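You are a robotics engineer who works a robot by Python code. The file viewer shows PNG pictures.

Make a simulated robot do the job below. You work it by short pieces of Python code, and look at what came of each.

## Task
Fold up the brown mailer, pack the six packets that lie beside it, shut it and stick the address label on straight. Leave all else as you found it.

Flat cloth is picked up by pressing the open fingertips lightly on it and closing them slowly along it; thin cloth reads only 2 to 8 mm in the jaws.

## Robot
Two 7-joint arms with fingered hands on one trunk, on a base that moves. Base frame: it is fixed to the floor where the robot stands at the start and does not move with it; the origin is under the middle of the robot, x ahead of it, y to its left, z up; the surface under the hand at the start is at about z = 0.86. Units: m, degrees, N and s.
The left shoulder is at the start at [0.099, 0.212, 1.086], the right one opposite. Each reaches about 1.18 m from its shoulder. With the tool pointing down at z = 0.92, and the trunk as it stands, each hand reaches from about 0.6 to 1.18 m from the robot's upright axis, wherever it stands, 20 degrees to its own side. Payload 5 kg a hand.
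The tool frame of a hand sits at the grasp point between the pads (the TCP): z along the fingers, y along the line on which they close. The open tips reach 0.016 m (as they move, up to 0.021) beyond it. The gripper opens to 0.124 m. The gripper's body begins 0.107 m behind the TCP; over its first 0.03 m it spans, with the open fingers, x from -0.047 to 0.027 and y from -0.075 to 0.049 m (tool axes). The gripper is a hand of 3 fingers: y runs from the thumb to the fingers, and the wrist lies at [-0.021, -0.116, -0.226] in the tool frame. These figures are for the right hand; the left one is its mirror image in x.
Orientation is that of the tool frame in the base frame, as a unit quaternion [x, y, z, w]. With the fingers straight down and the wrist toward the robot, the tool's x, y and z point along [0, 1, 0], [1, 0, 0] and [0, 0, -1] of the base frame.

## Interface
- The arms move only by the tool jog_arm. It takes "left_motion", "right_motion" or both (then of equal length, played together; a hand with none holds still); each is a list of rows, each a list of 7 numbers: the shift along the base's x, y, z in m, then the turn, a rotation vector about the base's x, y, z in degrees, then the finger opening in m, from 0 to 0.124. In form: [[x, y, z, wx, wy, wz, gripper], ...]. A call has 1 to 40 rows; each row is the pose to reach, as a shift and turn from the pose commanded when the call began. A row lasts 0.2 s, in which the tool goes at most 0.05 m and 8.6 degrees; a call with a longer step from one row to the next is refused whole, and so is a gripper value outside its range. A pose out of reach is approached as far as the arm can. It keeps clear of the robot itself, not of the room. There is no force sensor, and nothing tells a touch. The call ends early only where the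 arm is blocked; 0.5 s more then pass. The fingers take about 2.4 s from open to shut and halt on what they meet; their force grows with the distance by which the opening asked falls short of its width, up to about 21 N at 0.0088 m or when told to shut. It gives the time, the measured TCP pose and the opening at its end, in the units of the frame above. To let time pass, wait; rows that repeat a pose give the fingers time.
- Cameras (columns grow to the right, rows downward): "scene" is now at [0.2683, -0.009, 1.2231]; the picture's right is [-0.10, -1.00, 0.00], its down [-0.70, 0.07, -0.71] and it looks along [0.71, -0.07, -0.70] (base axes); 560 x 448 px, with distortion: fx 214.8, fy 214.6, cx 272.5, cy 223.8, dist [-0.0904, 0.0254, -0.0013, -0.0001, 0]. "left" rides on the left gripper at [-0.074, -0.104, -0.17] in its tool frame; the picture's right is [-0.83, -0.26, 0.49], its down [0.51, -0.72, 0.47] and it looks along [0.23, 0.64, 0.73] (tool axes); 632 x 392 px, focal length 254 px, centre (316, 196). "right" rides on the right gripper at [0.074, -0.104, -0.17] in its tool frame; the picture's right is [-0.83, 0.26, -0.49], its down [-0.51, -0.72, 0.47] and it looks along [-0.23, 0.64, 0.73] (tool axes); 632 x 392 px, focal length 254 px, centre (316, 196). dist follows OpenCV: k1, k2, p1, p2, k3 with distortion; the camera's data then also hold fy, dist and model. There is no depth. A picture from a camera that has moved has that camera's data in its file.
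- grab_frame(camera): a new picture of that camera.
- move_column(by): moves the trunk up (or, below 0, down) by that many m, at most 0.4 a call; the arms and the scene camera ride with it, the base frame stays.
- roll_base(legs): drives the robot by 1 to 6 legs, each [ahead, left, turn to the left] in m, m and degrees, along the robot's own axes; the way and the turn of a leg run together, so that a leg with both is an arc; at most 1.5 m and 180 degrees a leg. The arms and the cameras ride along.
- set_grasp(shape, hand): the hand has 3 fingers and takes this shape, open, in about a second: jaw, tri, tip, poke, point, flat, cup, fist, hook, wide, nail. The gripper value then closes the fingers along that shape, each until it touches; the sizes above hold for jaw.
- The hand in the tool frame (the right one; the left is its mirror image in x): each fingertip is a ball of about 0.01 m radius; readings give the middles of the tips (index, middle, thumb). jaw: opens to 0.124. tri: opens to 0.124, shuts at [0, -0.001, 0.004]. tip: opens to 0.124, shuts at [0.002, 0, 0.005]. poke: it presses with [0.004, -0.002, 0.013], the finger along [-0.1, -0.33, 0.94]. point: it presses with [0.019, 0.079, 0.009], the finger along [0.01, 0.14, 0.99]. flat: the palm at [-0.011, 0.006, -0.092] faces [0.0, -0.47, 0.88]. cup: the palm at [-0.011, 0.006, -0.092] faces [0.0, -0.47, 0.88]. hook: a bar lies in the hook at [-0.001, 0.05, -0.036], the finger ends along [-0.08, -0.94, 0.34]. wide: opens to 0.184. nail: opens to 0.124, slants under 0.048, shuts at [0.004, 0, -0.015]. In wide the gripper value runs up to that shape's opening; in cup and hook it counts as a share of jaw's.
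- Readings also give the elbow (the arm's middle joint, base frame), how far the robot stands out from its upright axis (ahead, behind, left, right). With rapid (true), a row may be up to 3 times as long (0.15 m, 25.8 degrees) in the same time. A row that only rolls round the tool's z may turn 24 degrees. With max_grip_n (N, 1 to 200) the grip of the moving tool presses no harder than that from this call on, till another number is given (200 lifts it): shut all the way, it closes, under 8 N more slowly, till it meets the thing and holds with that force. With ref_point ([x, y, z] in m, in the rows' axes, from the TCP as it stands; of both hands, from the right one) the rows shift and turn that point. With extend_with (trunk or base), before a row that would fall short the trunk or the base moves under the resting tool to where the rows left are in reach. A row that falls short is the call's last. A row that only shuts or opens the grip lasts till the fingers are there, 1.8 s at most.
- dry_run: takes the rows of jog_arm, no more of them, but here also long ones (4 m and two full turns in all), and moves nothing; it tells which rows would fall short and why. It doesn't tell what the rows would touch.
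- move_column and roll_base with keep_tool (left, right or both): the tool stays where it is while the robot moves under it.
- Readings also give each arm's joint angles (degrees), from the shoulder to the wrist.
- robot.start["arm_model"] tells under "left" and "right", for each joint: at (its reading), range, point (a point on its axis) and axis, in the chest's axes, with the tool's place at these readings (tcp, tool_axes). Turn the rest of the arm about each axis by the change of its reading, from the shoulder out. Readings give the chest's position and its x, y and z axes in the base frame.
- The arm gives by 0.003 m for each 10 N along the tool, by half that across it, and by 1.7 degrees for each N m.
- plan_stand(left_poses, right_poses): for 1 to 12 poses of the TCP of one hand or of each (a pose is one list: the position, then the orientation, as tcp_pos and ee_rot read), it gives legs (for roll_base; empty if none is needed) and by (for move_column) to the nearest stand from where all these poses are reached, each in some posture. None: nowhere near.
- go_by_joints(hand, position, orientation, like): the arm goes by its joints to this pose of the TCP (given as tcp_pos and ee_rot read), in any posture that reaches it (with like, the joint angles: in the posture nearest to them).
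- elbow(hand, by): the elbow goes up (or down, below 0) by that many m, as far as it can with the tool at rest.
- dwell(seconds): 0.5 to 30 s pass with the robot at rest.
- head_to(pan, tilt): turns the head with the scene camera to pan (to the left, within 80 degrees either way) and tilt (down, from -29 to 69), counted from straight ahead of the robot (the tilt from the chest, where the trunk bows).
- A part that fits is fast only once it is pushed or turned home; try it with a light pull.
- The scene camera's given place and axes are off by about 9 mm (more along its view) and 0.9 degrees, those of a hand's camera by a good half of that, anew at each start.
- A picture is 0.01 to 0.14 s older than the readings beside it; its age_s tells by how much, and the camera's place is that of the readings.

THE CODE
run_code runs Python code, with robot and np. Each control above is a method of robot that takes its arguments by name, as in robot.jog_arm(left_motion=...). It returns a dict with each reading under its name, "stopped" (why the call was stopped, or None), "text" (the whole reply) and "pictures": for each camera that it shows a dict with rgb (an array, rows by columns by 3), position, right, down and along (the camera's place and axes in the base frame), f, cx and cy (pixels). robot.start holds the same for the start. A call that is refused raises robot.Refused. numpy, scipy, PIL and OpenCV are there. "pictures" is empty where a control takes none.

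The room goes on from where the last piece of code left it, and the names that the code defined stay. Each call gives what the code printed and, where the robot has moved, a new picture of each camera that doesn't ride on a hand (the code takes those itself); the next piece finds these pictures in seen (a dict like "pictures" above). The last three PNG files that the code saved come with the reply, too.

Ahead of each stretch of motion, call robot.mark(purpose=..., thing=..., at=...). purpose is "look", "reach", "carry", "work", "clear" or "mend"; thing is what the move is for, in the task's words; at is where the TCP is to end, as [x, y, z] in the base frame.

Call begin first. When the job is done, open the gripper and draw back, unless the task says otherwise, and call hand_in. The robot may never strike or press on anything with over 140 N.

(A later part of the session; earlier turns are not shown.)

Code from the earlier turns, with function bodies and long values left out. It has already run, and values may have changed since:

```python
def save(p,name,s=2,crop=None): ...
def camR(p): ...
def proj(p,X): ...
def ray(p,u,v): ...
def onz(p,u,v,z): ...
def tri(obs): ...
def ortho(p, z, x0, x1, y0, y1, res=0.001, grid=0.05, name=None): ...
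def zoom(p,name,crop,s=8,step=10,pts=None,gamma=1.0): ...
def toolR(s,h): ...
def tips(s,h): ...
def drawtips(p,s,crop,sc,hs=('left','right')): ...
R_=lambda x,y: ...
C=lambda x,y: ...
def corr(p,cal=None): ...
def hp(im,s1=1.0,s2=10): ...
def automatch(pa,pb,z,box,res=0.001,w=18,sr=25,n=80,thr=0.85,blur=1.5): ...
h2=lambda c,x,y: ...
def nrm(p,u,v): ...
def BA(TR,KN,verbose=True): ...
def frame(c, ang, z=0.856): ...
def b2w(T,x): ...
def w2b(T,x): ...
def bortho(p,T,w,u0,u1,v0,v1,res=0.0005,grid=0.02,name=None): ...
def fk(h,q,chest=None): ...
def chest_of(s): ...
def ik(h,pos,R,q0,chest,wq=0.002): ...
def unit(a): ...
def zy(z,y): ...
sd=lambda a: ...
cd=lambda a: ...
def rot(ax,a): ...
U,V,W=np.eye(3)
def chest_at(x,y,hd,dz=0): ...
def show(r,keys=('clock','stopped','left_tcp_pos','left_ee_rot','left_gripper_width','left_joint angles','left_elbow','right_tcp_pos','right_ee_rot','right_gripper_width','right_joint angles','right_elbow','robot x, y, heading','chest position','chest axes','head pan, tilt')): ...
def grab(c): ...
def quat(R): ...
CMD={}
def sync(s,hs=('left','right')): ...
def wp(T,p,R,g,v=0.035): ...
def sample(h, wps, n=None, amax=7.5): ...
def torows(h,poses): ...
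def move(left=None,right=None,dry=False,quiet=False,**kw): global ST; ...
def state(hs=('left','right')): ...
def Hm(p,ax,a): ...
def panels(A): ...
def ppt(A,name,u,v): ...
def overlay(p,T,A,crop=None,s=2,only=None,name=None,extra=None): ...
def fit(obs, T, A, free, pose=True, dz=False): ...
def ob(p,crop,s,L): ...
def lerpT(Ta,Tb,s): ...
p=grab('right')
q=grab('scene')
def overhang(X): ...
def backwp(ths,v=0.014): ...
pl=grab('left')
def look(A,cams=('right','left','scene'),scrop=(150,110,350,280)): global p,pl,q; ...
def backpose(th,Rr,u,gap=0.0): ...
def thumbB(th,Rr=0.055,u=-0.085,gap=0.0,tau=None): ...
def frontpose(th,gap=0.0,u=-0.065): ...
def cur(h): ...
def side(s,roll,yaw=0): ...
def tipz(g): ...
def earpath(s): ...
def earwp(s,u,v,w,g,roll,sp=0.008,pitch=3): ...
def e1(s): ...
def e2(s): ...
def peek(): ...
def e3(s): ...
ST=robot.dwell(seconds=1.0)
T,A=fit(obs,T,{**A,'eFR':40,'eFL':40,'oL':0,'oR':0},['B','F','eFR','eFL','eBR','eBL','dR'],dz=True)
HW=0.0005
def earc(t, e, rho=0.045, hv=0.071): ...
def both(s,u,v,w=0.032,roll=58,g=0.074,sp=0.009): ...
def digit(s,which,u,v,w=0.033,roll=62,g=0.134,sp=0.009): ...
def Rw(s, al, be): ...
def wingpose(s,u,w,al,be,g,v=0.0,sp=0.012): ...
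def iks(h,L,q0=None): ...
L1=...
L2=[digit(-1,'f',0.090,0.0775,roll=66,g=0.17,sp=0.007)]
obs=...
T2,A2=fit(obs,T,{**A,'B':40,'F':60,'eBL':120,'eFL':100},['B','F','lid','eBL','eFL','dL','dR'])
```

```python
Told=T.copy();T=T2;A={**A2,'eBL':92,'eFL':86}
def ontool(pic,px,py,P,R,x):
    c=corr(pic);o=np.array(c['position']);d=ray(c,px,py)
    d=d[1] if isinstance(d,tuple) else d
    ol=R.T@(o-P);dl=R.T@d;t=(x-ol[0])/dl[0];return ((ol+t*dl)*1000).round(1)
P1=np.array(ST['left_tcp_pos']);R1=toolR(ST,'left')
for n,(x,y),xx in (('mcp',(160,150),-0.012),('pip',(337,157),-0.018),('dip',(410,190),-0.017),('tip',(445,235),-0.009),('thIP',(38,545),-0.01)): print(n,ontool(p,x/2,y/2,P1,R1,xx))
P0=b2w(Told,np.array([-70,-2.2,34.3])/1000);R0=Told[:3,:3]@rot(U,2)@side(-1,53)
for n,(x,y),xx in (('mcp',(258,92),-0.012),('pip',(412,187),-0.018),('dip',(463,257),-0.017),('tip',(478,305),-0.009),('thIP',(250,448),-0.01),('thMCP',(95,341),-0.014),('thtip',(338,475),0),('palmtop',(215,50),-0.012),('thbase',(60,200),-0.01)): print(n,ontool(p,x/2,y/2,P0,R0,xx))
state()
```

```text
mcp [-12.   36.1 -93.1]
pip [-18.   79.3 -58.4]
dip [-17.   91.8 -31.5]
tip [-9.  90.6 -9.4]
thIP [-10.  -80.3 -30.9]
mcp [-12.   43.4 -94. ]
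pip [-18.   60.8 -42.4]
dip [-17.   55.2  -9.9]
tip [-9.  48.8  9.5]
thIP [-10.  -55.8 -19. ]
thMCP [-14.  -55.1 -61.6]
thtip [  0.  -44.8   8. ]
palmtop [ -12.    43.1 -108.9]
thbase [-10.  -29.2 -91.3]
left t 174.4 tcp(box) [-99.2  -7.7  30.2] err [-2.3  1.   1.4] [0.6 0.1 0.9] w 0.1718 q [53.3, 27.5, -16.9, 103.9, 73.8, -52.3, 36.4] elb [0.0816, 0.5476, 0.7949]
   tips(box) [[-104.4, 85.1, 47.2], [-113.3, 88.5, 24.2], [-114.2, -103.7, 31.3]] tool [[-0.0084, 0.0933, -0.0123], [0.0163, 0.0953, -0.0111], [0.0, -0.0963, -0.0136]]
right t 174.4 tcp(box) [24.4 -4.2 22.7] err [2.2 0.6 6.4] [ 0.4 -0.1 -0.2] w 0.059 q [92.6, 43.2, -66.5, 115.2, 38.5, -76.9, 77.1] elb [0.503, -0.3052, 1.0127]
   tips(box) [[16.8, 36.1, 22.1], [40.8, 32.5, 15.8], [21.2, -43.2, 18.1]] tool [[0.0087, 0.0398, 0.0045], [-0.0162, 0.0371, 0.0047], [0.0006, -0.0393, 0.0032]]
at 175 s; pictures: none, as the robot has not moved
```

```python
GS=[0,0.073,0.124,0.17,0.184]
FJ=np.array([[(38,-95),(40,-41),(22,-13),(9,5)],[(38,-95),(60,-45),(55,-14),(46,5)],[(38,-95),(70,-52),(75,-20),(71.5,4)],[(38,-95),(77,-60),(91,-34),(94,-12)],[(38,-95),(80,-63),(96,-39),(102,-19)]],float)
TJ=np.array([[(-20,-100),(-32,-55),(-22,-16),(-9,3)],[(-20,-100),(-50,-62),(-55,-20),(-47,4)],[(-20,-100),(-57,-66),(-71,-24),(-72,2)],[(-20,-100),(-62,-70),(-82,-33),(-96,-13)],[(-20,-100),(-64,-72),(-86,-38),(-103,-20)]],float)
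def hsph(h,g):
    m=1 if h=='right' else -1;out=[]
    ip=lambda J:np.array([[np.interp(g,GS,J[:,i,k]) for k in range(2)] for i in range(4)])
    for nm,J,x,rr in (('idx',ip(FJ),8.5,[13,11.5,10.5,10]),('mid',ip(FJ),-16,[13,11.5,10.5,10]),('th',ip(TJ),0,[24,17,12,10])):
        for i in range(3):
            for t in np.linspace(0,1,5)[:(5 if i==2 else 4)]:
                yz=J[i]*(1-t)+J[i+1]*t;out.append((nm+('tip' if i==2 and t==1 else str(i)),[m*x,*yz],rr[i]*(1-t)+rr[i+1]*t))
    out+=[('palm',[m*-4,22,-110],27),('palm',[m*-4,-8,-128],33),('palm',[m*-8,-40,-155],36),('wrist',[m*-15,-80,-190],42),('wrist',[m*-21,-116,-226],55),('cam',[m*74,-104,-175],22)]
    return [o[0] for o in out],np.array([o[1] for o in out])/1000,np.array([o[2] for o in out])/1000
def pdist(X,M,poly):
    L=(X-M[:3,3])@M[:3,:3];P=poly[:,:2];xy=L[:,:2];dz=L[:,2]-HW
    a=P;b=np.roll(P,-1,0);ab=b-a;t=np.clip(((xy[:,None]-a)*ab).sum(2)/(ab*ab).sum(1),0,1);d=np.linalg.norm(xy[:,None]-(a+t[...,None]*ab),axis=2).min(1)
    cr=((a[:,1]>xy[:,None,1])!=(b[:,1]>xy[:,None,1]))&(xy[:,None,0]<a[:,0]+(xy[:,None,1]-a[:,1])*ab[:,0]/np.where(ab[:,1]==0,1e-9,ab[:,1]))
    d=np.where(cr.sum(1)%2==1,0,d);return np.hypot(d,dz)-0.001
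TAB=np.array([(0.558,0.441),(1.04,0.419),(1.04,-0.51),(0.53,-0.51)])
def clear(h,w,A,T_=None,lim=12):
    T_=T if T_ is None else T_
    nm,C,r=hsph(h,w[2]);Xw=w[0]+C@w[1].T;X=w2b(T_,Xw);res={}
    for n,(M,poly) in panels(A).items():
        if n.startswith('slot'): continue
        d=(pdist(X,M,poly)-r)*1000;i=d.argmin()
        if d[i]<lim: res[n]=(nm[i],int(round(d[i])))
    M=np.eye(4);M[2,3]=0.860;d=(pdist(Xw,M,np.c_[TAB,np.zeros(4)])-r)*1000;i=d.argmin()
    if d[i]<lim: res['table']=(nm[i],int(round(d[i])))
    return res
def fing(s,R,u,v,w,g,sp=0.009,which='f'):
    y=np.interp(g,GS,FJ[:,3,0])/1000;z=np.interp(g,GS,FJ[:,3,1])/1000
    f=np.array([s*-0.004,y,z]) if which=='f' else np.array([0,-y-0.001,z-0.001])
    return wp(T,np.array([s*u,v,w])-R@f,R,g,sp)
Rt=lambda roll,ph,yaw=0:rot(W,yaw)@rot(U,-ph)@side(-1,roll)
print('now',clear('left',CMD['left'],A))
for roll,ph in ((70,25),(76,25),(76,15),(80,20)):
    print(roll,ph)
    for u,v,w,B in ((0.14,0.10,0.03,41),(0.14,0.125,0.025,41),(0.115,0.128,0.025,41),(0.09,0.128,0.025,41),(0.09,0.11,0.028,52),(0.09,0.095,0.03,66),(0.09,0.078,0.033,92)):
        print('  ',u,v,clear('left',fing(-1,Rt(roll,ph),u,v,w,0.17),{**A,'B':B}))
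```

```text
now {'F': ('th2', 8), 'B': ('midtip', -5), 'eFL': ('th2', 8), 'eBL': ('idx2', -11), 'table': ('midtip', 10)}
70 25
   0.14 0.1 {'table': ('midtip', 8)}
   0.14 0.125 {'dL': ('idxtip', 12), 'table': ('midtip', 3)}
   0.115 0.128 {'B': ('idxtip', 9), 'lid': ('idxtip', 10), 'eBL': ('idxtip', 10), 'dL': ('idx1', 2), 'table': ('midtip', 3)}
   0.09 0.128 {'B': ('idx1', 6), 'lid': ('idx2', 2), 'eBL': ('idx1', 9), 'dL': ('idx1', -11), 'table': ('midtip', 3)}
   0.09 0.11 {'B': ('idx1', -2), 'lid': ('idx2', 0), 'eBL': ('idx1', -1), 'dL': ('idx1', -6), 'table': ('midtip', 6)}
   0.09 0.095 {'B': ('idx1', -2), 'lid': ('idx2', 3), 'eBL': ('idx1', -2), 'dL': ('idx1', -1), 'table': ('midtip', 8)}
   0.09 0.078 {'B': ('midtip', -4), 'lid': ('idx1', 12), 'eBL': ('mid2', -4), 'dL': ('idx0', 3), 'table': ('midtip', 11)}
76 25
   0.14 0.1 {'table': ('midtip', 7)}
   0.14 0.125 {'dL': ('idxtip', 12), 'table': ('midtip', 2)}
   0.115 0.128 {'B': ('idxtip', 9), 'lid': ('idxtip', 11), 'eBL': ('idxtip', 10), 'dL': ('idx1', 5), 'table': ('midtip', 2)}
   0.09 0.128 {'B': ('idx1', 6), 'lid': ('idx2', 3), 'eBL': ('idx1', 8), 'dL': ('idx1', -8), 'table': ('midtip', 2)}
   0.09 0.11 {'B': ('idx2', -1), 'lid': ('idx2', 1), 'eBL': ('idx2', -1), 'dL': ('idx1', -3), 'table': ('midtip', 5)}
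   0.09 0.095 {'B': ('idx1', 0), 'lid': ('idx2', 4), 'eBL': ('idx1', 0), 'dL': ('idx1', 2), 'table': ('midtip', 7)}
   0.09 0.078 {'base': ('midtip', 12), 'B': ('mid2', -5), 'eBL': ('mid2', -4), 'dL': ('idx0', 8), 'table': ('midtip', 10)}
76 15
   0.14 0.1 {'table': ('midtip', 7)}
   0.14 0.125 {'dL': ('idxtip', 11), 'table': ('midtip', 2)}
   0.115 0.128 {'B': ('idxtip', 7), 'lid': ('idxtip', 9), 'eFL': ('thtip', -1), 'eBL': ('idxtip', 8), 'dL': ('idx2', 3), 'table': ('midtip', 2)}
   0.09 0.128 {'B': ('idx1', 3), 'lid': ('idx2', 1), 'eFL': ('th2', -3), 'eBL': ('idx1', 5), 'dL': ('idx1', -7), 'table': ('midtip', 2)}
   0.09 0.11 {'B': ('idx2', -4), 'lid': ('idx2', -2), 'eFL': ('th2', -1), 'eBL': ('idx2', -4), 'dL': ('idx1', -4), 'table': ('midtip', 5)}
   0.09 0.095 {'B': ('idx2', -3), 'lid': ('idx2', 3), 'eFL': ('th2', 5), 'eBL': ('idx2', -3), 'dL': ('idx1', 2), 'table': ('midtip', 7)}
   0.09 0.078 {'base': ('midtip', 12), 'B': ('mid2', -3), 'lid': ('idx2', 11), 'eBL': ('mid2', -3), 'dL': ('idx1', 8), 'table': ('midtip', 10)}
80 20
   0.14 0.1 {'table': ('midtip', 7)}
   0.14 0.125 {'dL': ('idxtip', 12), 'table': ('midtip', 2)}
   0.115 0.128 {'B': ('idxtip', 8), 'lid': ('idxtip', 10), 'eBL': ('idxtip', 10), 'dL': ('idx2', 5), 'table': ('midtip', 2)}
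   0.09 0.128 {'B': ('idx1', 4), 'lid': ('idx2', 3), 'eFL': ('th2', 11), 'eBL': ('idx1', 6), 'dL': ('idx1', -5), 'table': ('midtip', 2)}
   0.09 0.11 {'B': ('idx2', -2), 'lid': ('idx2', 0), 'eBL': ('idx2', -2), 'dL': ('idx1', -2), 'table': ('midtip', 5)}
   0.09 0.095 {'B': ('idx2', -1), 'lid': ('idx2', 4), 'eBL': ('idx2', -1), 'dL': ('idx1', 4), 'table': ('midtip', 7)}
   0.09 0.078 {'base': ('midtip', 11), 'B': ('mid2', -4), 'eBL': ('mid2', -4), 'dL': ('idx1', 10), 'table': ('midtip', 10)}
at 175 s; pictures: none, as the robot has not moved
```

```python
M1=[fing(-1,Rt(70,8),0.135,0.092,0.033,0.17,0.012),fing(-1,Rt(80,22),0.135,0.126,0.027,0.17,0.012),fing(-1,Rt(80,22),0.102,0.127,0.026,0.17,0.009)]
M2=[fing(-1,Rt(80,22),0.097,0.11,0.028,0.17,0.007),fing(-1,Rt(78,18),0.092,0.096,0.031,0.17,0.007),fing(-1,Rt(74,10),0.090,0.082,0.034,0.17,0.006),fing(-1,Rt(70,1),0.090,0.080,0.036,0.17,0.006)]
M3=[fing(-1,Rt(70,1),0.092,-0.0795,0.036,0.17,0.007,'t')]
for w,B in zip(M1+M2,(41,41,41,52,66,85,90)): print(clear('left',w,{**A,'B':B}))
print(clear('left',M3[0],{**A,'B':80,'F':90}))
print(clear('right',(np.array(ST['right_tcp_pos']),toolR(ST,'right'),0.06),{**A,'B':91,'F':91}))
move(left=M1+M2+M3,dry=True);iks('left',M1+M2+M3)
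```

```text
{'table': ('midtip', 10)}
{'dL': ('idxtip', 8), 'table': ('midtip', 4)}
{'B': ('idx2', 5), 'lid': ('idxtip', 4), 'eBL': ('idx2', 7), 'dL': ('idx1', -1), 'table': ('midtip', 3)}
{'B': ('idx2', 0), 'lid': ('idx2', 2), 'eBL': ('idx2', 0), 'dL': ('idx2', 2), 'table': ('midtip', 5)}
{'B': ('idx2', -1), 'lid': ('idx2', 4), 'eFL': ('th2', 12), 'eBL': ('idx2', -1), 'dL': ('idx1', 3), 'table': ('midtip', 8)}
{'F': ('th2', 3), 'B': ('mid2', -2), 'lid': ('idx2', 6), 'eFL': ('th2', 3), 'eBL': ('mid2', -2), 'dL': ('idx1', 3), 'table': ('midtip', 11)}
{'F': ('th2', -8), 'B': ('idx1', -2), 'lid': ('idx2', 4), 'eFL': ('th2', -8), 'eBL': ('idx1', -2), 'dL': ('idx1', 1)}
{'F': ('th2', -10), 'eFL': ('th2', -10), 'table': ('midtip', 5)}
{'base': ('midtip', 4), 'F': ('th1', -4), 'B': ('mid1', 4), 'lid': ('idx1', 3), 'table': ('midtip', 4)}
26 rows: every row is in reach
left fingertips at the last pose, as now bent (base frame): [[0.774, 0.361, 0.9], [0.775, 0.371, 0.876], [0.587, 0.317, 0.896]]
[ 55.  29. -16. 102.  76. -58.  47.] 0.0 0.0 elb [0.09 0.56 0.81] wrist(box) [-300.  -77.   99.]
[ 61.  26. -16.  95.  80. -62.  59.] 0.0 0.0 elb [0.13 0.55 0.82] wrist(box) [-305.  -33.  105.]
[ 61.  24. -18.  96.  77. -61.  61.] 0.0 0.0 elb [0.14 0.54 0.82] wrist(box) [-272.  -32.  104.]
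[ 59.  25. -18.  99.  76. -61.  63.] 0.0 0.0 elb [0.13 0.54 0.81] wrist(box) [-267.  -49.  106.]
[ 57.  25. -18. 102.  75. -59.  60.] 0.0 0.0 elb [0.12 0.54 0.8 ] wrist(box) [-261.  -66.  103.]
[ 55.  26. -18. 105.  73. -56.  53.] 0.0 0.0 elb [0.1  0.54 0.8 ] wrist(box) [-258.  -87.   94.]
[ 53.  27. -18. 106.  72. -51.  44.] 0.0 0.0 elb [0.08 0.54 0.79] wrist(box) [-255.  -96.   81.]
[ 55.  25. -19. 101.  73. -51.  41.] 0.0 0.0 elb [0.1  0.53 0.8 ] wrist(box) [-258.  -67.   73.]
at 175 s; pictures: scene
```

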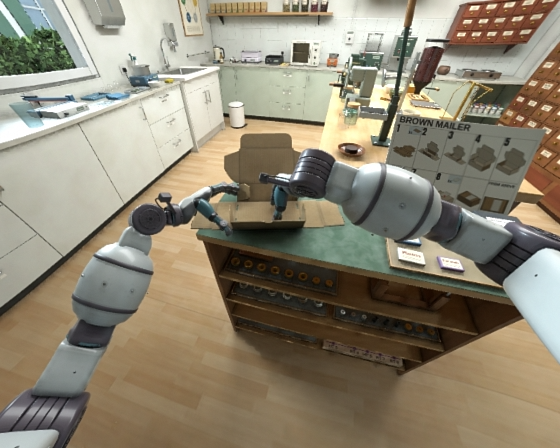

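```python
robot.mark(purpose='mend',thing='mailer: get behind the back wall',at=M1[-1][0].tolist())
move(left=M1[:2])
look(A)
```

```text
left t 176.7 tcp(box) [-122.3   39.5   64.6] err [ 0.1 -0.   0.7] [0.1 0.1 0.1] w 0.1702 q [60.5, 26.2, -15.7, 95.0, 79.5, -62.0, 58.7] elb [0.1336, 0.5556, 0.8197]
   tips(box) [[-134.1, 131.1, 39.4], [-136.1, 121.8, 17.6], [-134.8, -48.1, 102.4]] tool [[-0.0086, 0.0944, -0.0132], [0.0151, 0.0939, -0.0111], [-0.0002, -0.0954, -0.0129]]
at 177 s; pictures: scene, a.png, b.png, c.png
```

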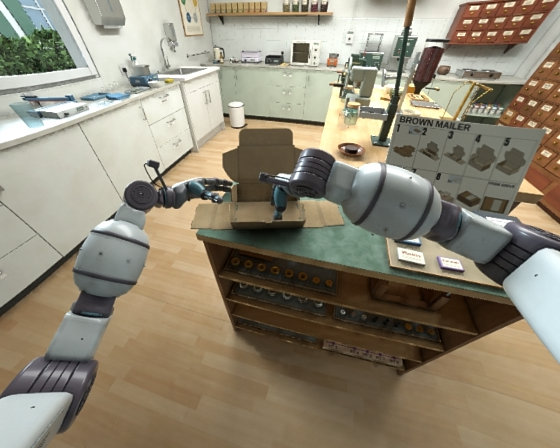

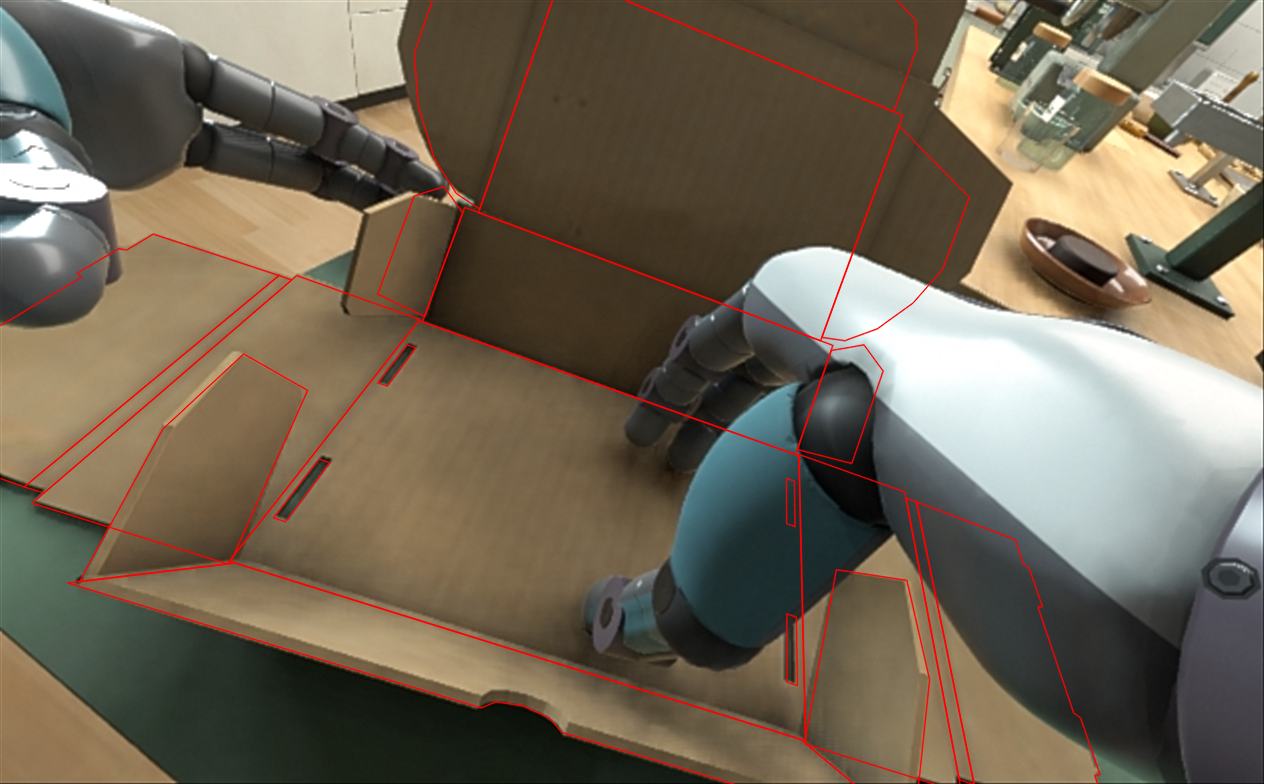

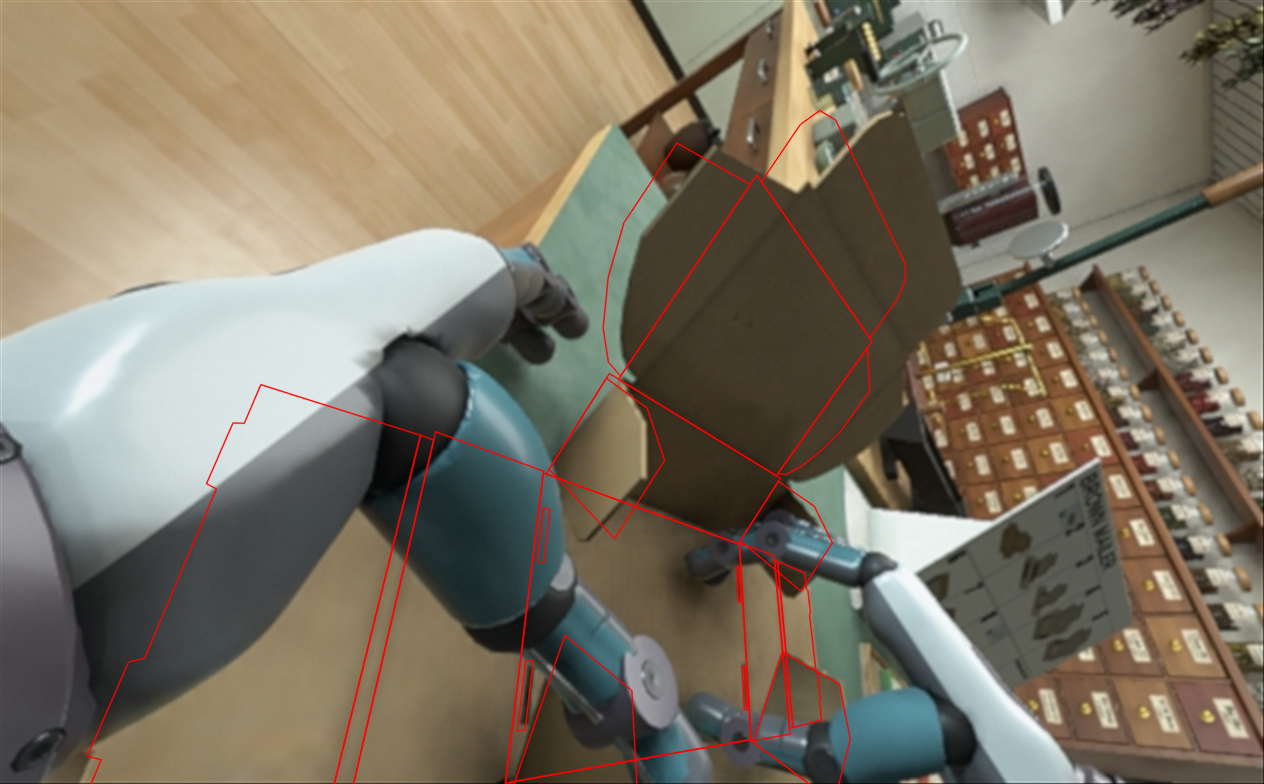

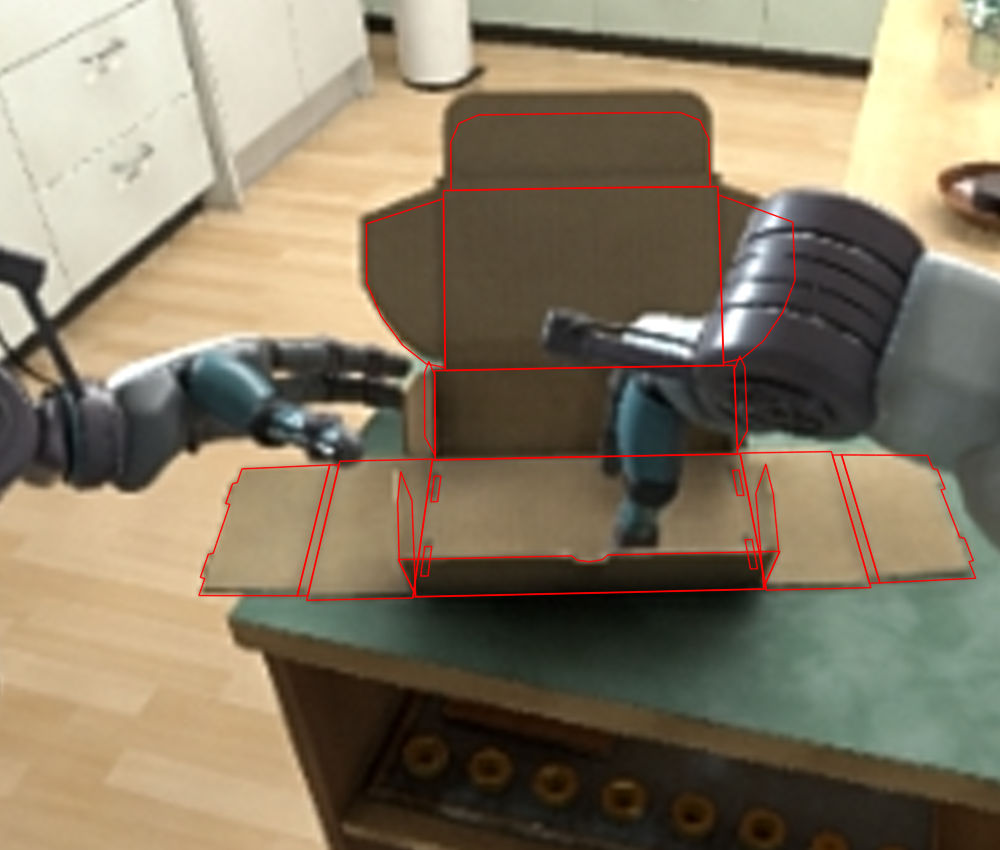

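```python
M2=[fing(-1,Rt(80,22),0.100,0.124,0.026,0.17,0.009),fing(-1,Rt(80,22),0.096,0.11,0.028,0.17,0.007),fing(-1,Rt(78,19),0.092,0.096,0.031,0.17,0.007),fing(-1,Rt(76,15),0.090,0.0815,0.034,0.17,0.005)]
print(clear('left',M2[-1],{**A,'B':88}))
robot.mark(purpose='mend',thing='mailer: stand the back wall up',at=M2[-1][0].tolist())
move(left=M2)
A={**A,'eBL':78}
look({**A,'B':88})
```

```text
{'B': ('mid2', -2), 'lid': ('idx2', 9), 'eBL': ('mid2', -2), 'dL': ('idx1', 6), 'table': ('midtip', 11)}
left t 179.6 tcp(box) [-79.   -8.4  60.5] err [-1.6  0.7  1.2] [-0.  -0.1  0.3] w 0.1696 q [55.6, 26.2, -17.5, 104.6, 73.3, -57.9, 58.7] elb [0.1023, 0.5427, 0.8007]
   tips(box) [[-88.5, 85.3, 46.7], [-93.4, 79.8, 24.6], [-91.1, -99.7, 88.4]] tool [[-0.0085, 0.0941, -0.0115], [0.0148, 0.0945, -0.0108], [-0.0002, -0.0954, -0.0129]]
at 180 s; pictures: scene, a.png, b.png, c.png
```

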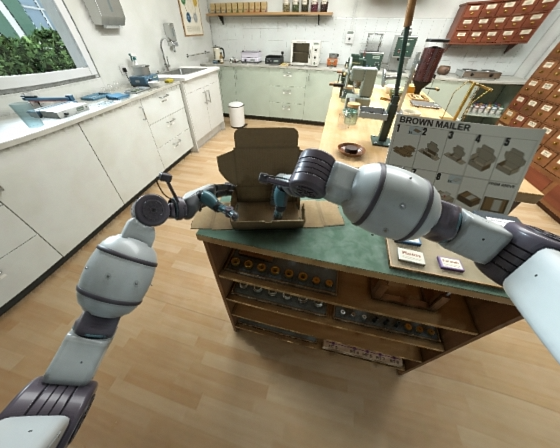

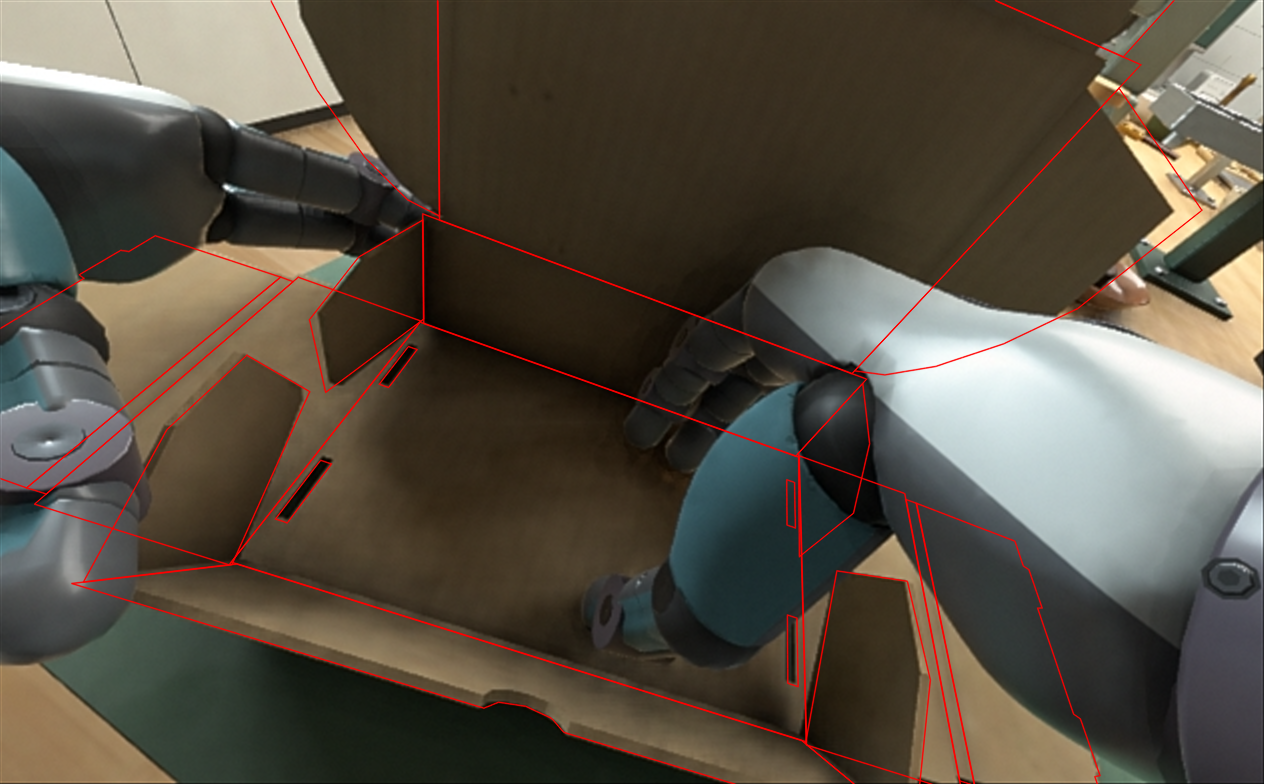

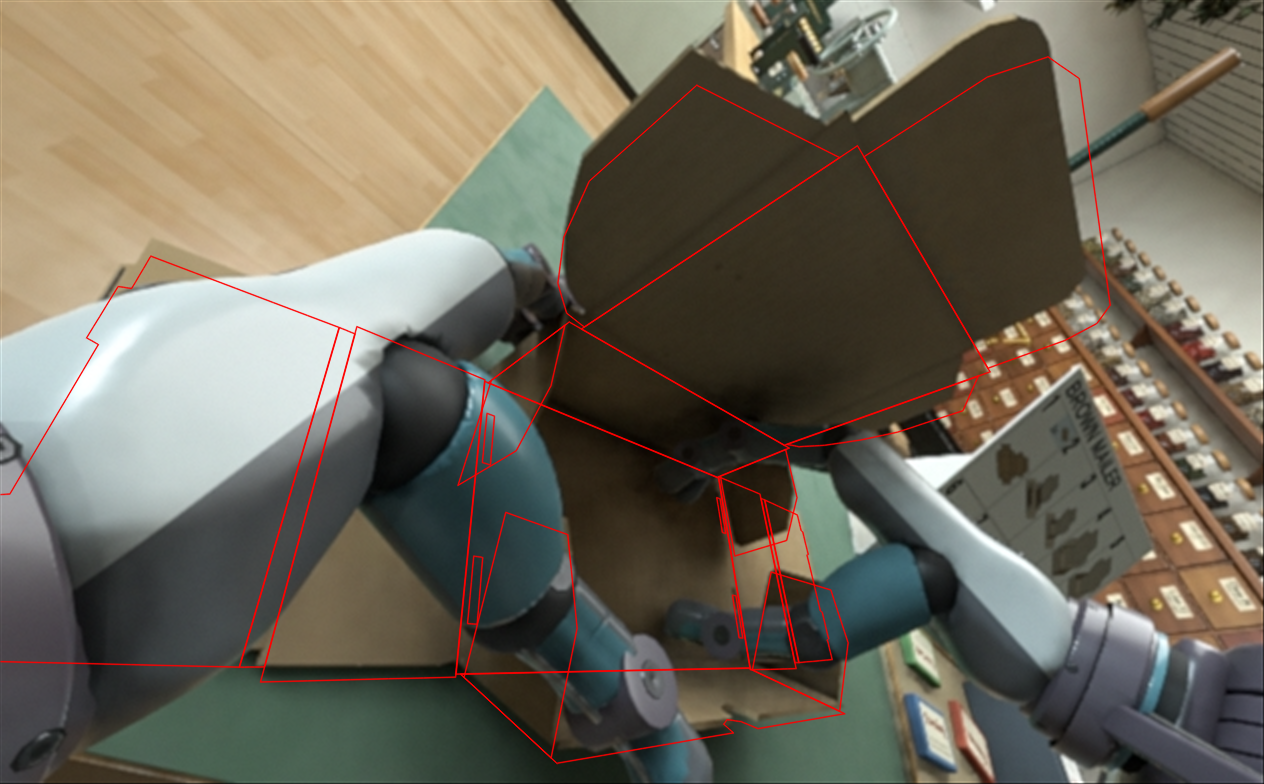

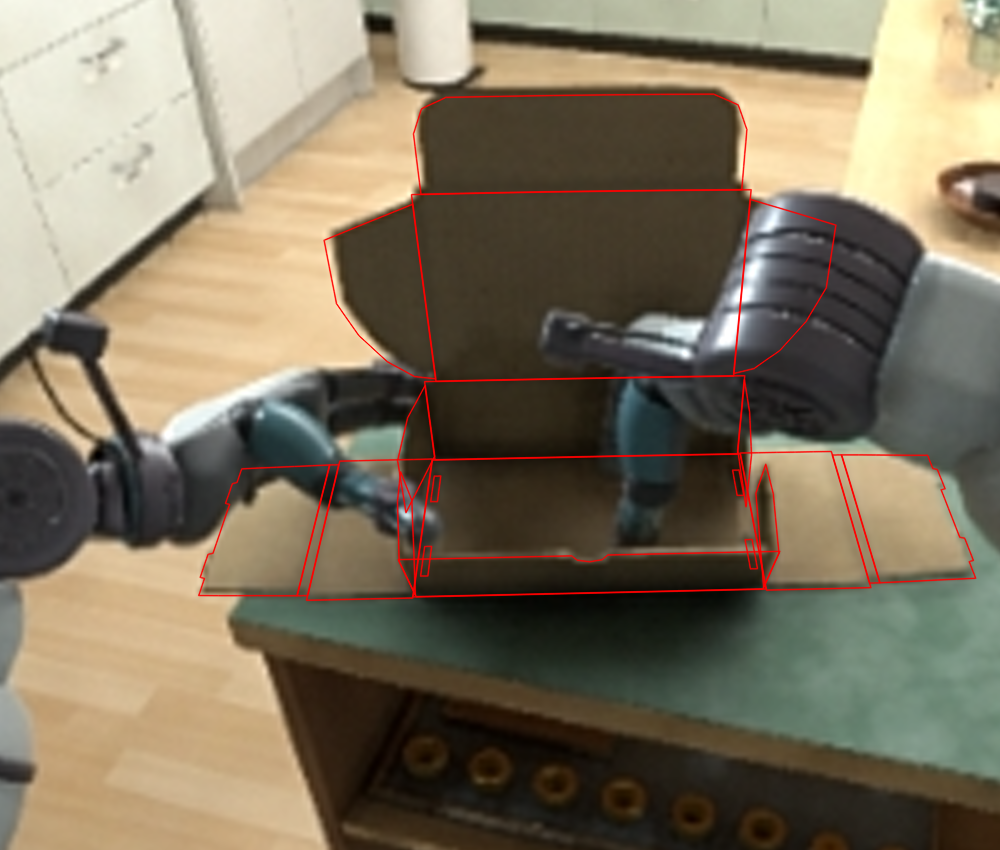

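```python
def chk(h,L,A,lim=6,step=1):
    for i,w in enumerate(sample(h,L,sample(h,L))):
        if i%step==0:
            c=clear(h,w,A,lim=lim)
            if c: print(i,(w2b(T,w[0])*1000).round(),c)
M3=[fing(-1,Rt(76,15),0.090,0.078,0.035,0.17,0.004),fing(-1,Rt(74,15,8),0.125,0.072,0.036,0.17,0.012),fing(-1,Rt(72,10,14),0.105,-0.125,0.066,0.17,0.012,'t'),fing(-1,Rt(70,-1,20),0.095,-0.112,0.036,0.17,0.012,'t')]
chk('left',M3,{**A,'B':80})
M4=[fing(-1,Rt(70,-1,22),0.088,-0.081,0.036,0.17,0.006,'t')]
print(clear('left',M4[0],{**A,'B':80,'F':91}))
iks('left',M3+M4)
```

```text
0 [-78. -13.  60.] {'B': ('mid2', -9), 'lid': ('idx2', 2), 'eBL': ('mid2', -8), 'dL': ('idx1', 2)}
1 [-89. -14.  61.] {'B': ('idxtip', -8), 'eBL': ('idxtip', -8)}
2 [-100.  -17.   60.] {'B': ('idxtip', 6), 'eBL': ('idxtip', 6)}
{'F': ('th2', -2), 'eFL': ('th2', -2), 'table': ('midtip', 12)}
[ 55.  26. -18. 105.  73. -58.  59.] 0.0 0.0 elb [0.1  0.54 0.8 ] wrist(box) [-259.  -86.  104.]
[ 52.  27. -15. 110.  64. -57.  67.] 0.0 0.0 elb [0.08 0.54 0.79] wrist(box) [-268. -113.  111.]
[ 46.  27. -13. 115.  55. -53.  68.] 0.0 0.0 elb [0.04 0.53 0.78] wrist(box) [-271. -148.   95.]
[ 43.  24. -13. 116.  43. -46.  65.] 0.0 0.0 elb [0.02 0.5  0.76] wrist(box) [-255. -158.   74.]
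[ 46.  22. -14. 113.  40. -46.  66.] 0.0 0.0 elb [0.05 0.49 0.76] wrist(box) [-246. -132.   74.]
at 180 s; pictures: none, as the robot has not moved
```

```python
robot.mark(purpose='mend',thing='mailer: stand the front wall up',at=M4[-1][0].tolist())
move(left=M3+M4)
look({**A,'B':75,'F':90})
```

```text
left t 182.6 tcp(box) [-113.4    9.5   35.4] err [-1.1 -2.2  2.2] [-0.3  0.  -0.6] w 0.17 q [46.1, 23.4, -14.8, 113.1, 40.9, -45.3, 67.2] elb [0.0497, 0.5047, 0.7625]
   tips(box) [[-155.1, 94.1, 48.5], [-162.5, 90.7, 24.6], [-90.9, -88.2, 38.9]] tool [[-0.0085, 0.0941, -0.0115], [0.0167, 0.0933, -0.0109], [0.0006, -0.0992, -0.0155]]
at 183 s; pictures: scene, a.png, b.png, c.png
```

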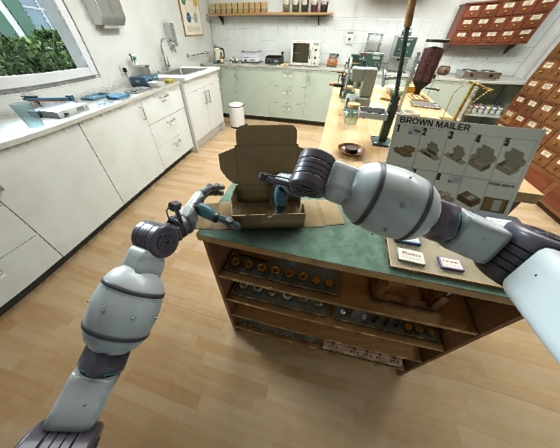

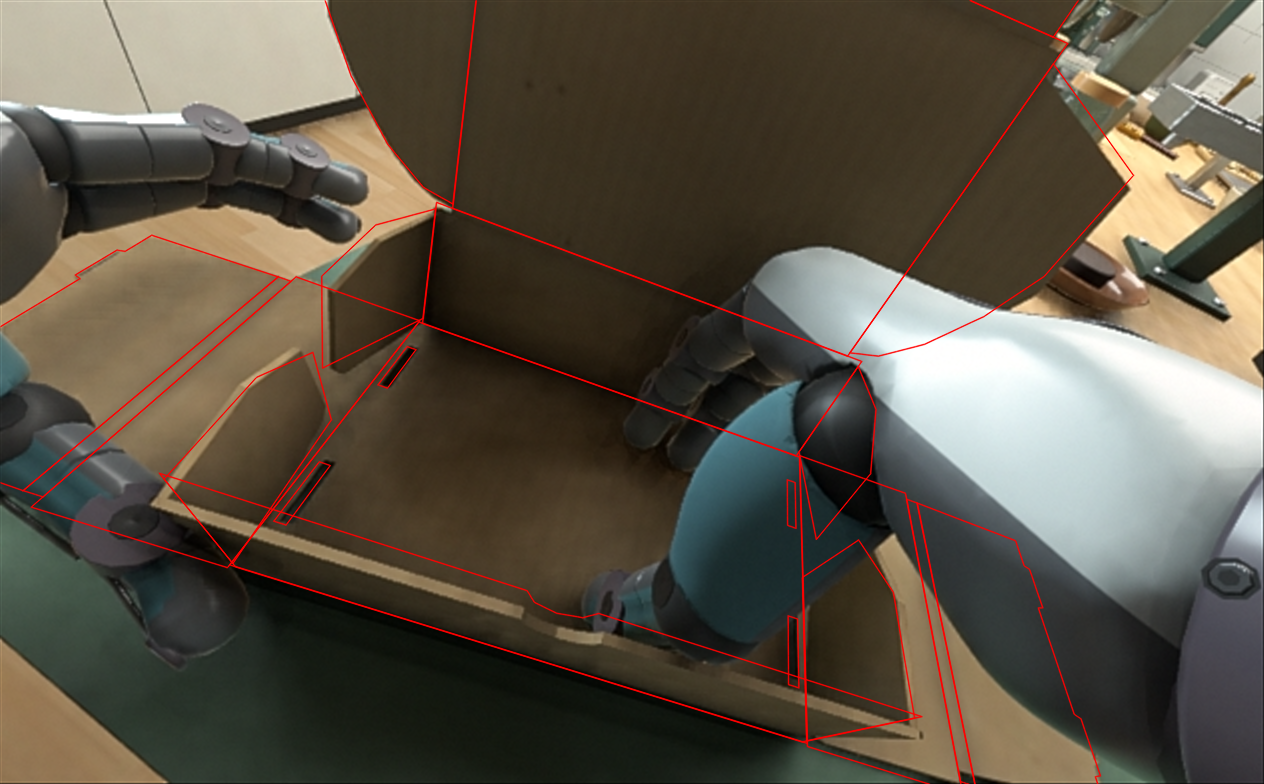

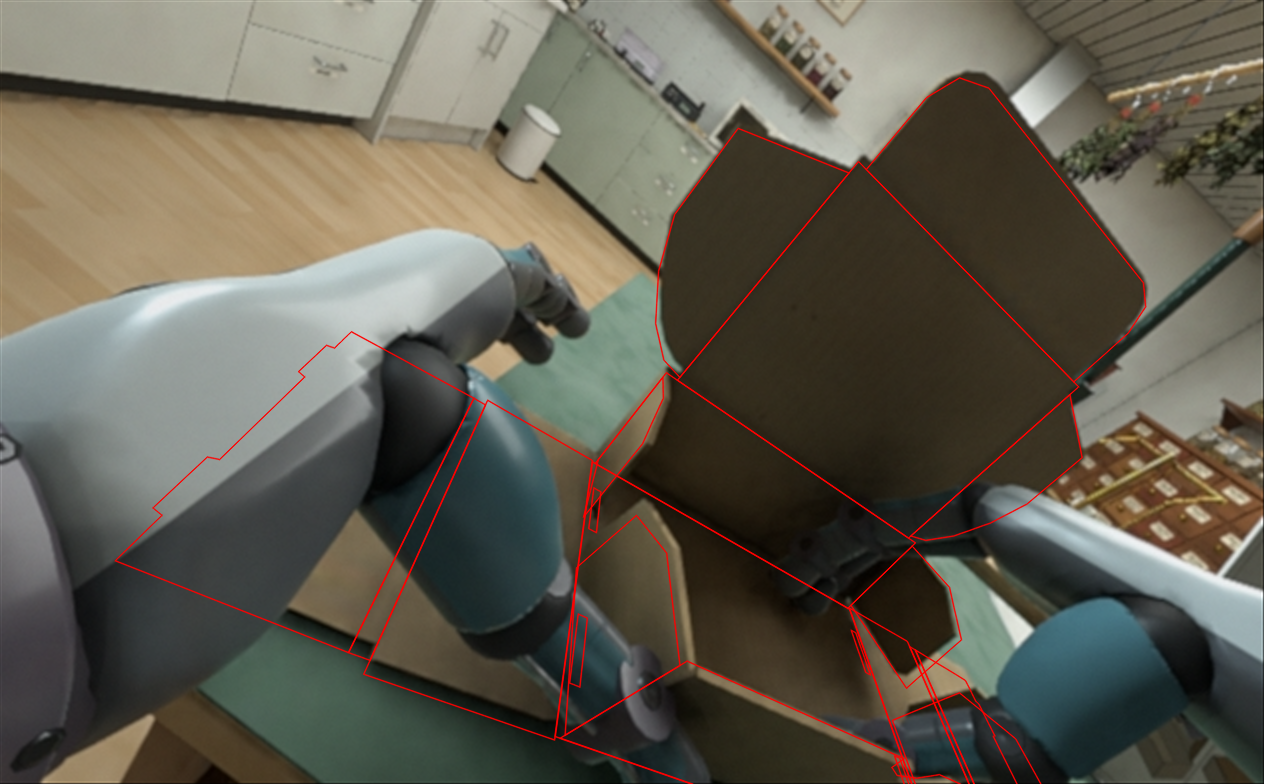

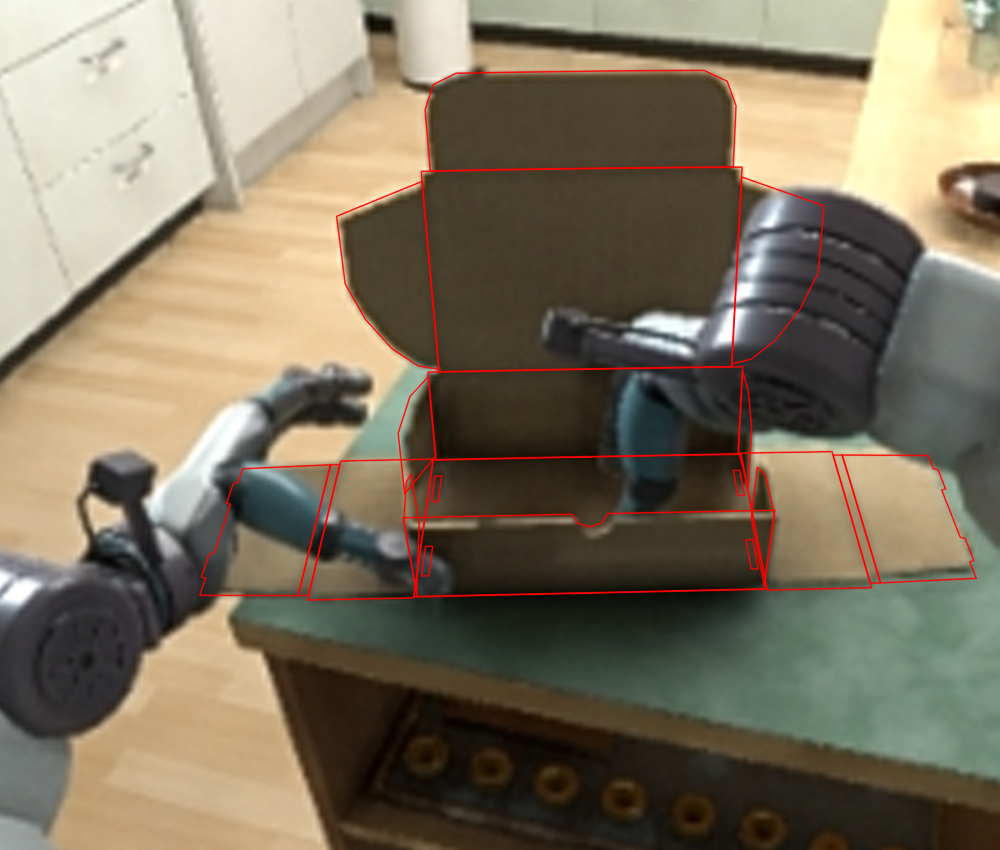

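```python
A={**A,'B':76,'F':77,'eBL':80,'eFL':86}
gw=0.05
def Rk(al,ro,be=0): # pitch al down, roll ro from y=V (0) to y=up (90)
    h=U;z=cd(al)*h-sd(al)*W;up=sd(al)*h+cd(al)*W
    y=cd(ro)*V+sd(ro)*up;x=np.cross(y,z)
    return zy(cd(be)*z+sd(be)*x,y)
P1=[fing(-1,Rt(72,0,18),0.185,0.080,0.040,0.15,0.02),fing(-1,Rk(10,5),0.262,0.035,0.035,0.085,0.02),fing(-1,Rk(4,10),0.262,0.022,-0.022,gw,0.015),fing(-1,Rk(4,12),0.228,0.02,-0.024,gw,0.012)]
P2=[fing(-1,Rk(5,20),0.222,0.02,0.012,gw,0.012),fing(-1,Rk(8,40),0.200,0.016,0.058,gw,0.014),fing(-1,Rk(12,60),0.172,0.01,0.088,gw,0.014),fing(-1,Rk(16,78),0.137,0.004,0.106,gw,0.014),fing(-1,Rk(22,90),0.094,0.0,0.110,gw,0.012)]
chk('left',P1,A)
for w in P2: 
    nm,C,r=hsph('left',gw);X=w2b(T,w[0]+C@w[1].T);print((X[[nm.index('idxtip'),nm.index('midtip'),nm.index('thtip')]]*1000).round().tolist(),clear('left',w,{**A,'oL':90}))
iks('left',P1+P2)
move(left=P1+P2,dry=True)
```

```text
0 [-131.    7.   37.] {'F': ('thtip', -5), 'eFL': ('thtip', -5)}
12 [-257.  -13.  -25.] {'iL': ('idxtip', 3)}
13 [-245.  -14.  -26.] {'iL': ('idx2', 0)}
14 [-233.  -14.  -27.] {'iL': ('idx2', -2)}
[[-221.0, 16.0, 24.0], [-223.0, 24.0, 1.0], [-225.0, -47.0, -8.0]] {'table': ('thtip', 6)}
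[[-199.0, 8.0, 67.0], [-201.0, 24.0, 49.0], [-207.0, -40.0, 17.0]] {'table': ('th2', 5)}
[[-171.0, -1.0, 94.0], [-173.0, 20.0, 82.0], [-185.0, -28.0, 31.0]] {}
[[-136.0, -8.0, 108.0], [-138.0, 16.0, 104.0], [-157.0, -14.0, 42.0]] {}
[[-94.0, -12.0, 110.0], [-94.0, 12.0, 110.0], [-121.0, -4.0, 46.0]] {'eFL': ('thtip', 3), 'eBL': ('thtip', 7), 'oL': ('thtip', 2), 'iL': ('idx2', -11)}
[ 46.  29. -13. 112.  54. -43.  61.] 0.0 0.0 elb [0.03 0.54 0.78] wrist(box) [-298. -132.   78.]
[ 48.  24.   6.  93.  96. -65.  16.] 0.0 0.0 elb [0.05 0.52 0.77] wrist(box) [-451.  -98.   39.]
[ 47.  18.   9.  83. 103. -68.   1.] 0.0 0.0 elb [0.07 0.48 0.75] wrist(box) [-451.  -90.  -46.]
[ 46.  15.   8.  85. 102. -66.  -1.] 0.0 0.0 elb [0.07 0.46 0.75] wrist(box) [-417.  -91.  -52.]
[ 48.  14.   9.  86. 104. -67.  -7.] 0.0 0.0 elb [0.08 0.45 0.75] wrist(box) [-413.  -84.  -28.]
[ 51.  11.  11.  84. 108. -73. -26.] 0.0 0.0 elb [0.12 0.44 0.75] wrist(box) [-397.  -63.   -4.]
[ 56.   8.  11.  80. 112. -82. -44.] 0.0 0.0 elb [0.16 0.43 0.77] wrist(box) [-377.  -34.   19.]
[ 61.   7.   9.  76. 113. -90. -59.] 0.0 0.0 elb [0.2  0.43 0.79] wrist(box) [-349.   -3.   44.]
[ 65.   6.   5.  75. 110. -94. -69.] 0.0 0.0 elb [0.23 0.43 0.81] wrist(box) [-311.   17.   71.]
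29 rows: every row is in reach
left fingertips at the last pose, as now bent (base frame): [[0.655, 0.329, 1.031], [0.679, 0.335, 1.031], [0.646, 0.405, 0.854]]
at 183 s; pictures: scene
```

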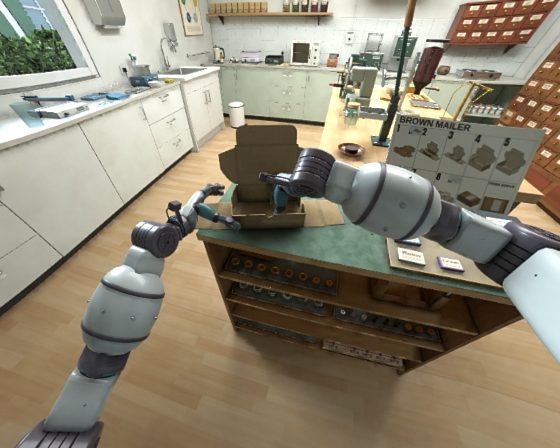

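```python
P1=[fing(-1,Rt(72,0,18),0.185,0.076,0.042,0.15,0.02),fing(-1,Rk(10,5),0.264,0.035,0.035,0.085,0.02),fing(-1,Rk(4,8),0.262,0.024,-0.028,gw,0.015),fing(-1,Rk(4,10),0.228,0.022,-0.030,gw,0.012)]
chk('left',P1,A)
robot.mark(purpose='reach',thing='mailer: under the left wing',at=P1[-1][0].tolist())
move(left=P1)
look(A)
```

```text
0 [-130.    6.   38.] {'F': ('thtip', -4), 'eFL': ('thtip', -4)}
14 [-245.  -12.  -31.] {'iL': ('idx2', 5)}
15 [-233.  -13.  -32.] {'iL': ('idx2', 4)}
left t 186.3 tcp(box) [-232.7  -12.2  -31.9] err [ 0.4  0.3 -0.2] [0.1 0.2 0.1] w 0.0493 q [45.5, 25.6, -3.8, 85.3, 113.6, -55.5, -2.2] elb [0.0386, 0.5221, 0.7702]
   tips(box) [[-226.8, 19.2, -18.0], [-229.0, 25.2, -42.0], [-229.2, -47.3, -37.8]] tool [[-0.0086, 0.0335, 0.0049], [0.0162, 0.0351, 0.0045], [-0.0006, -0.0355, 0.0039]]
at 186 s; pictures: scene, a.png, b.png, c.png
```

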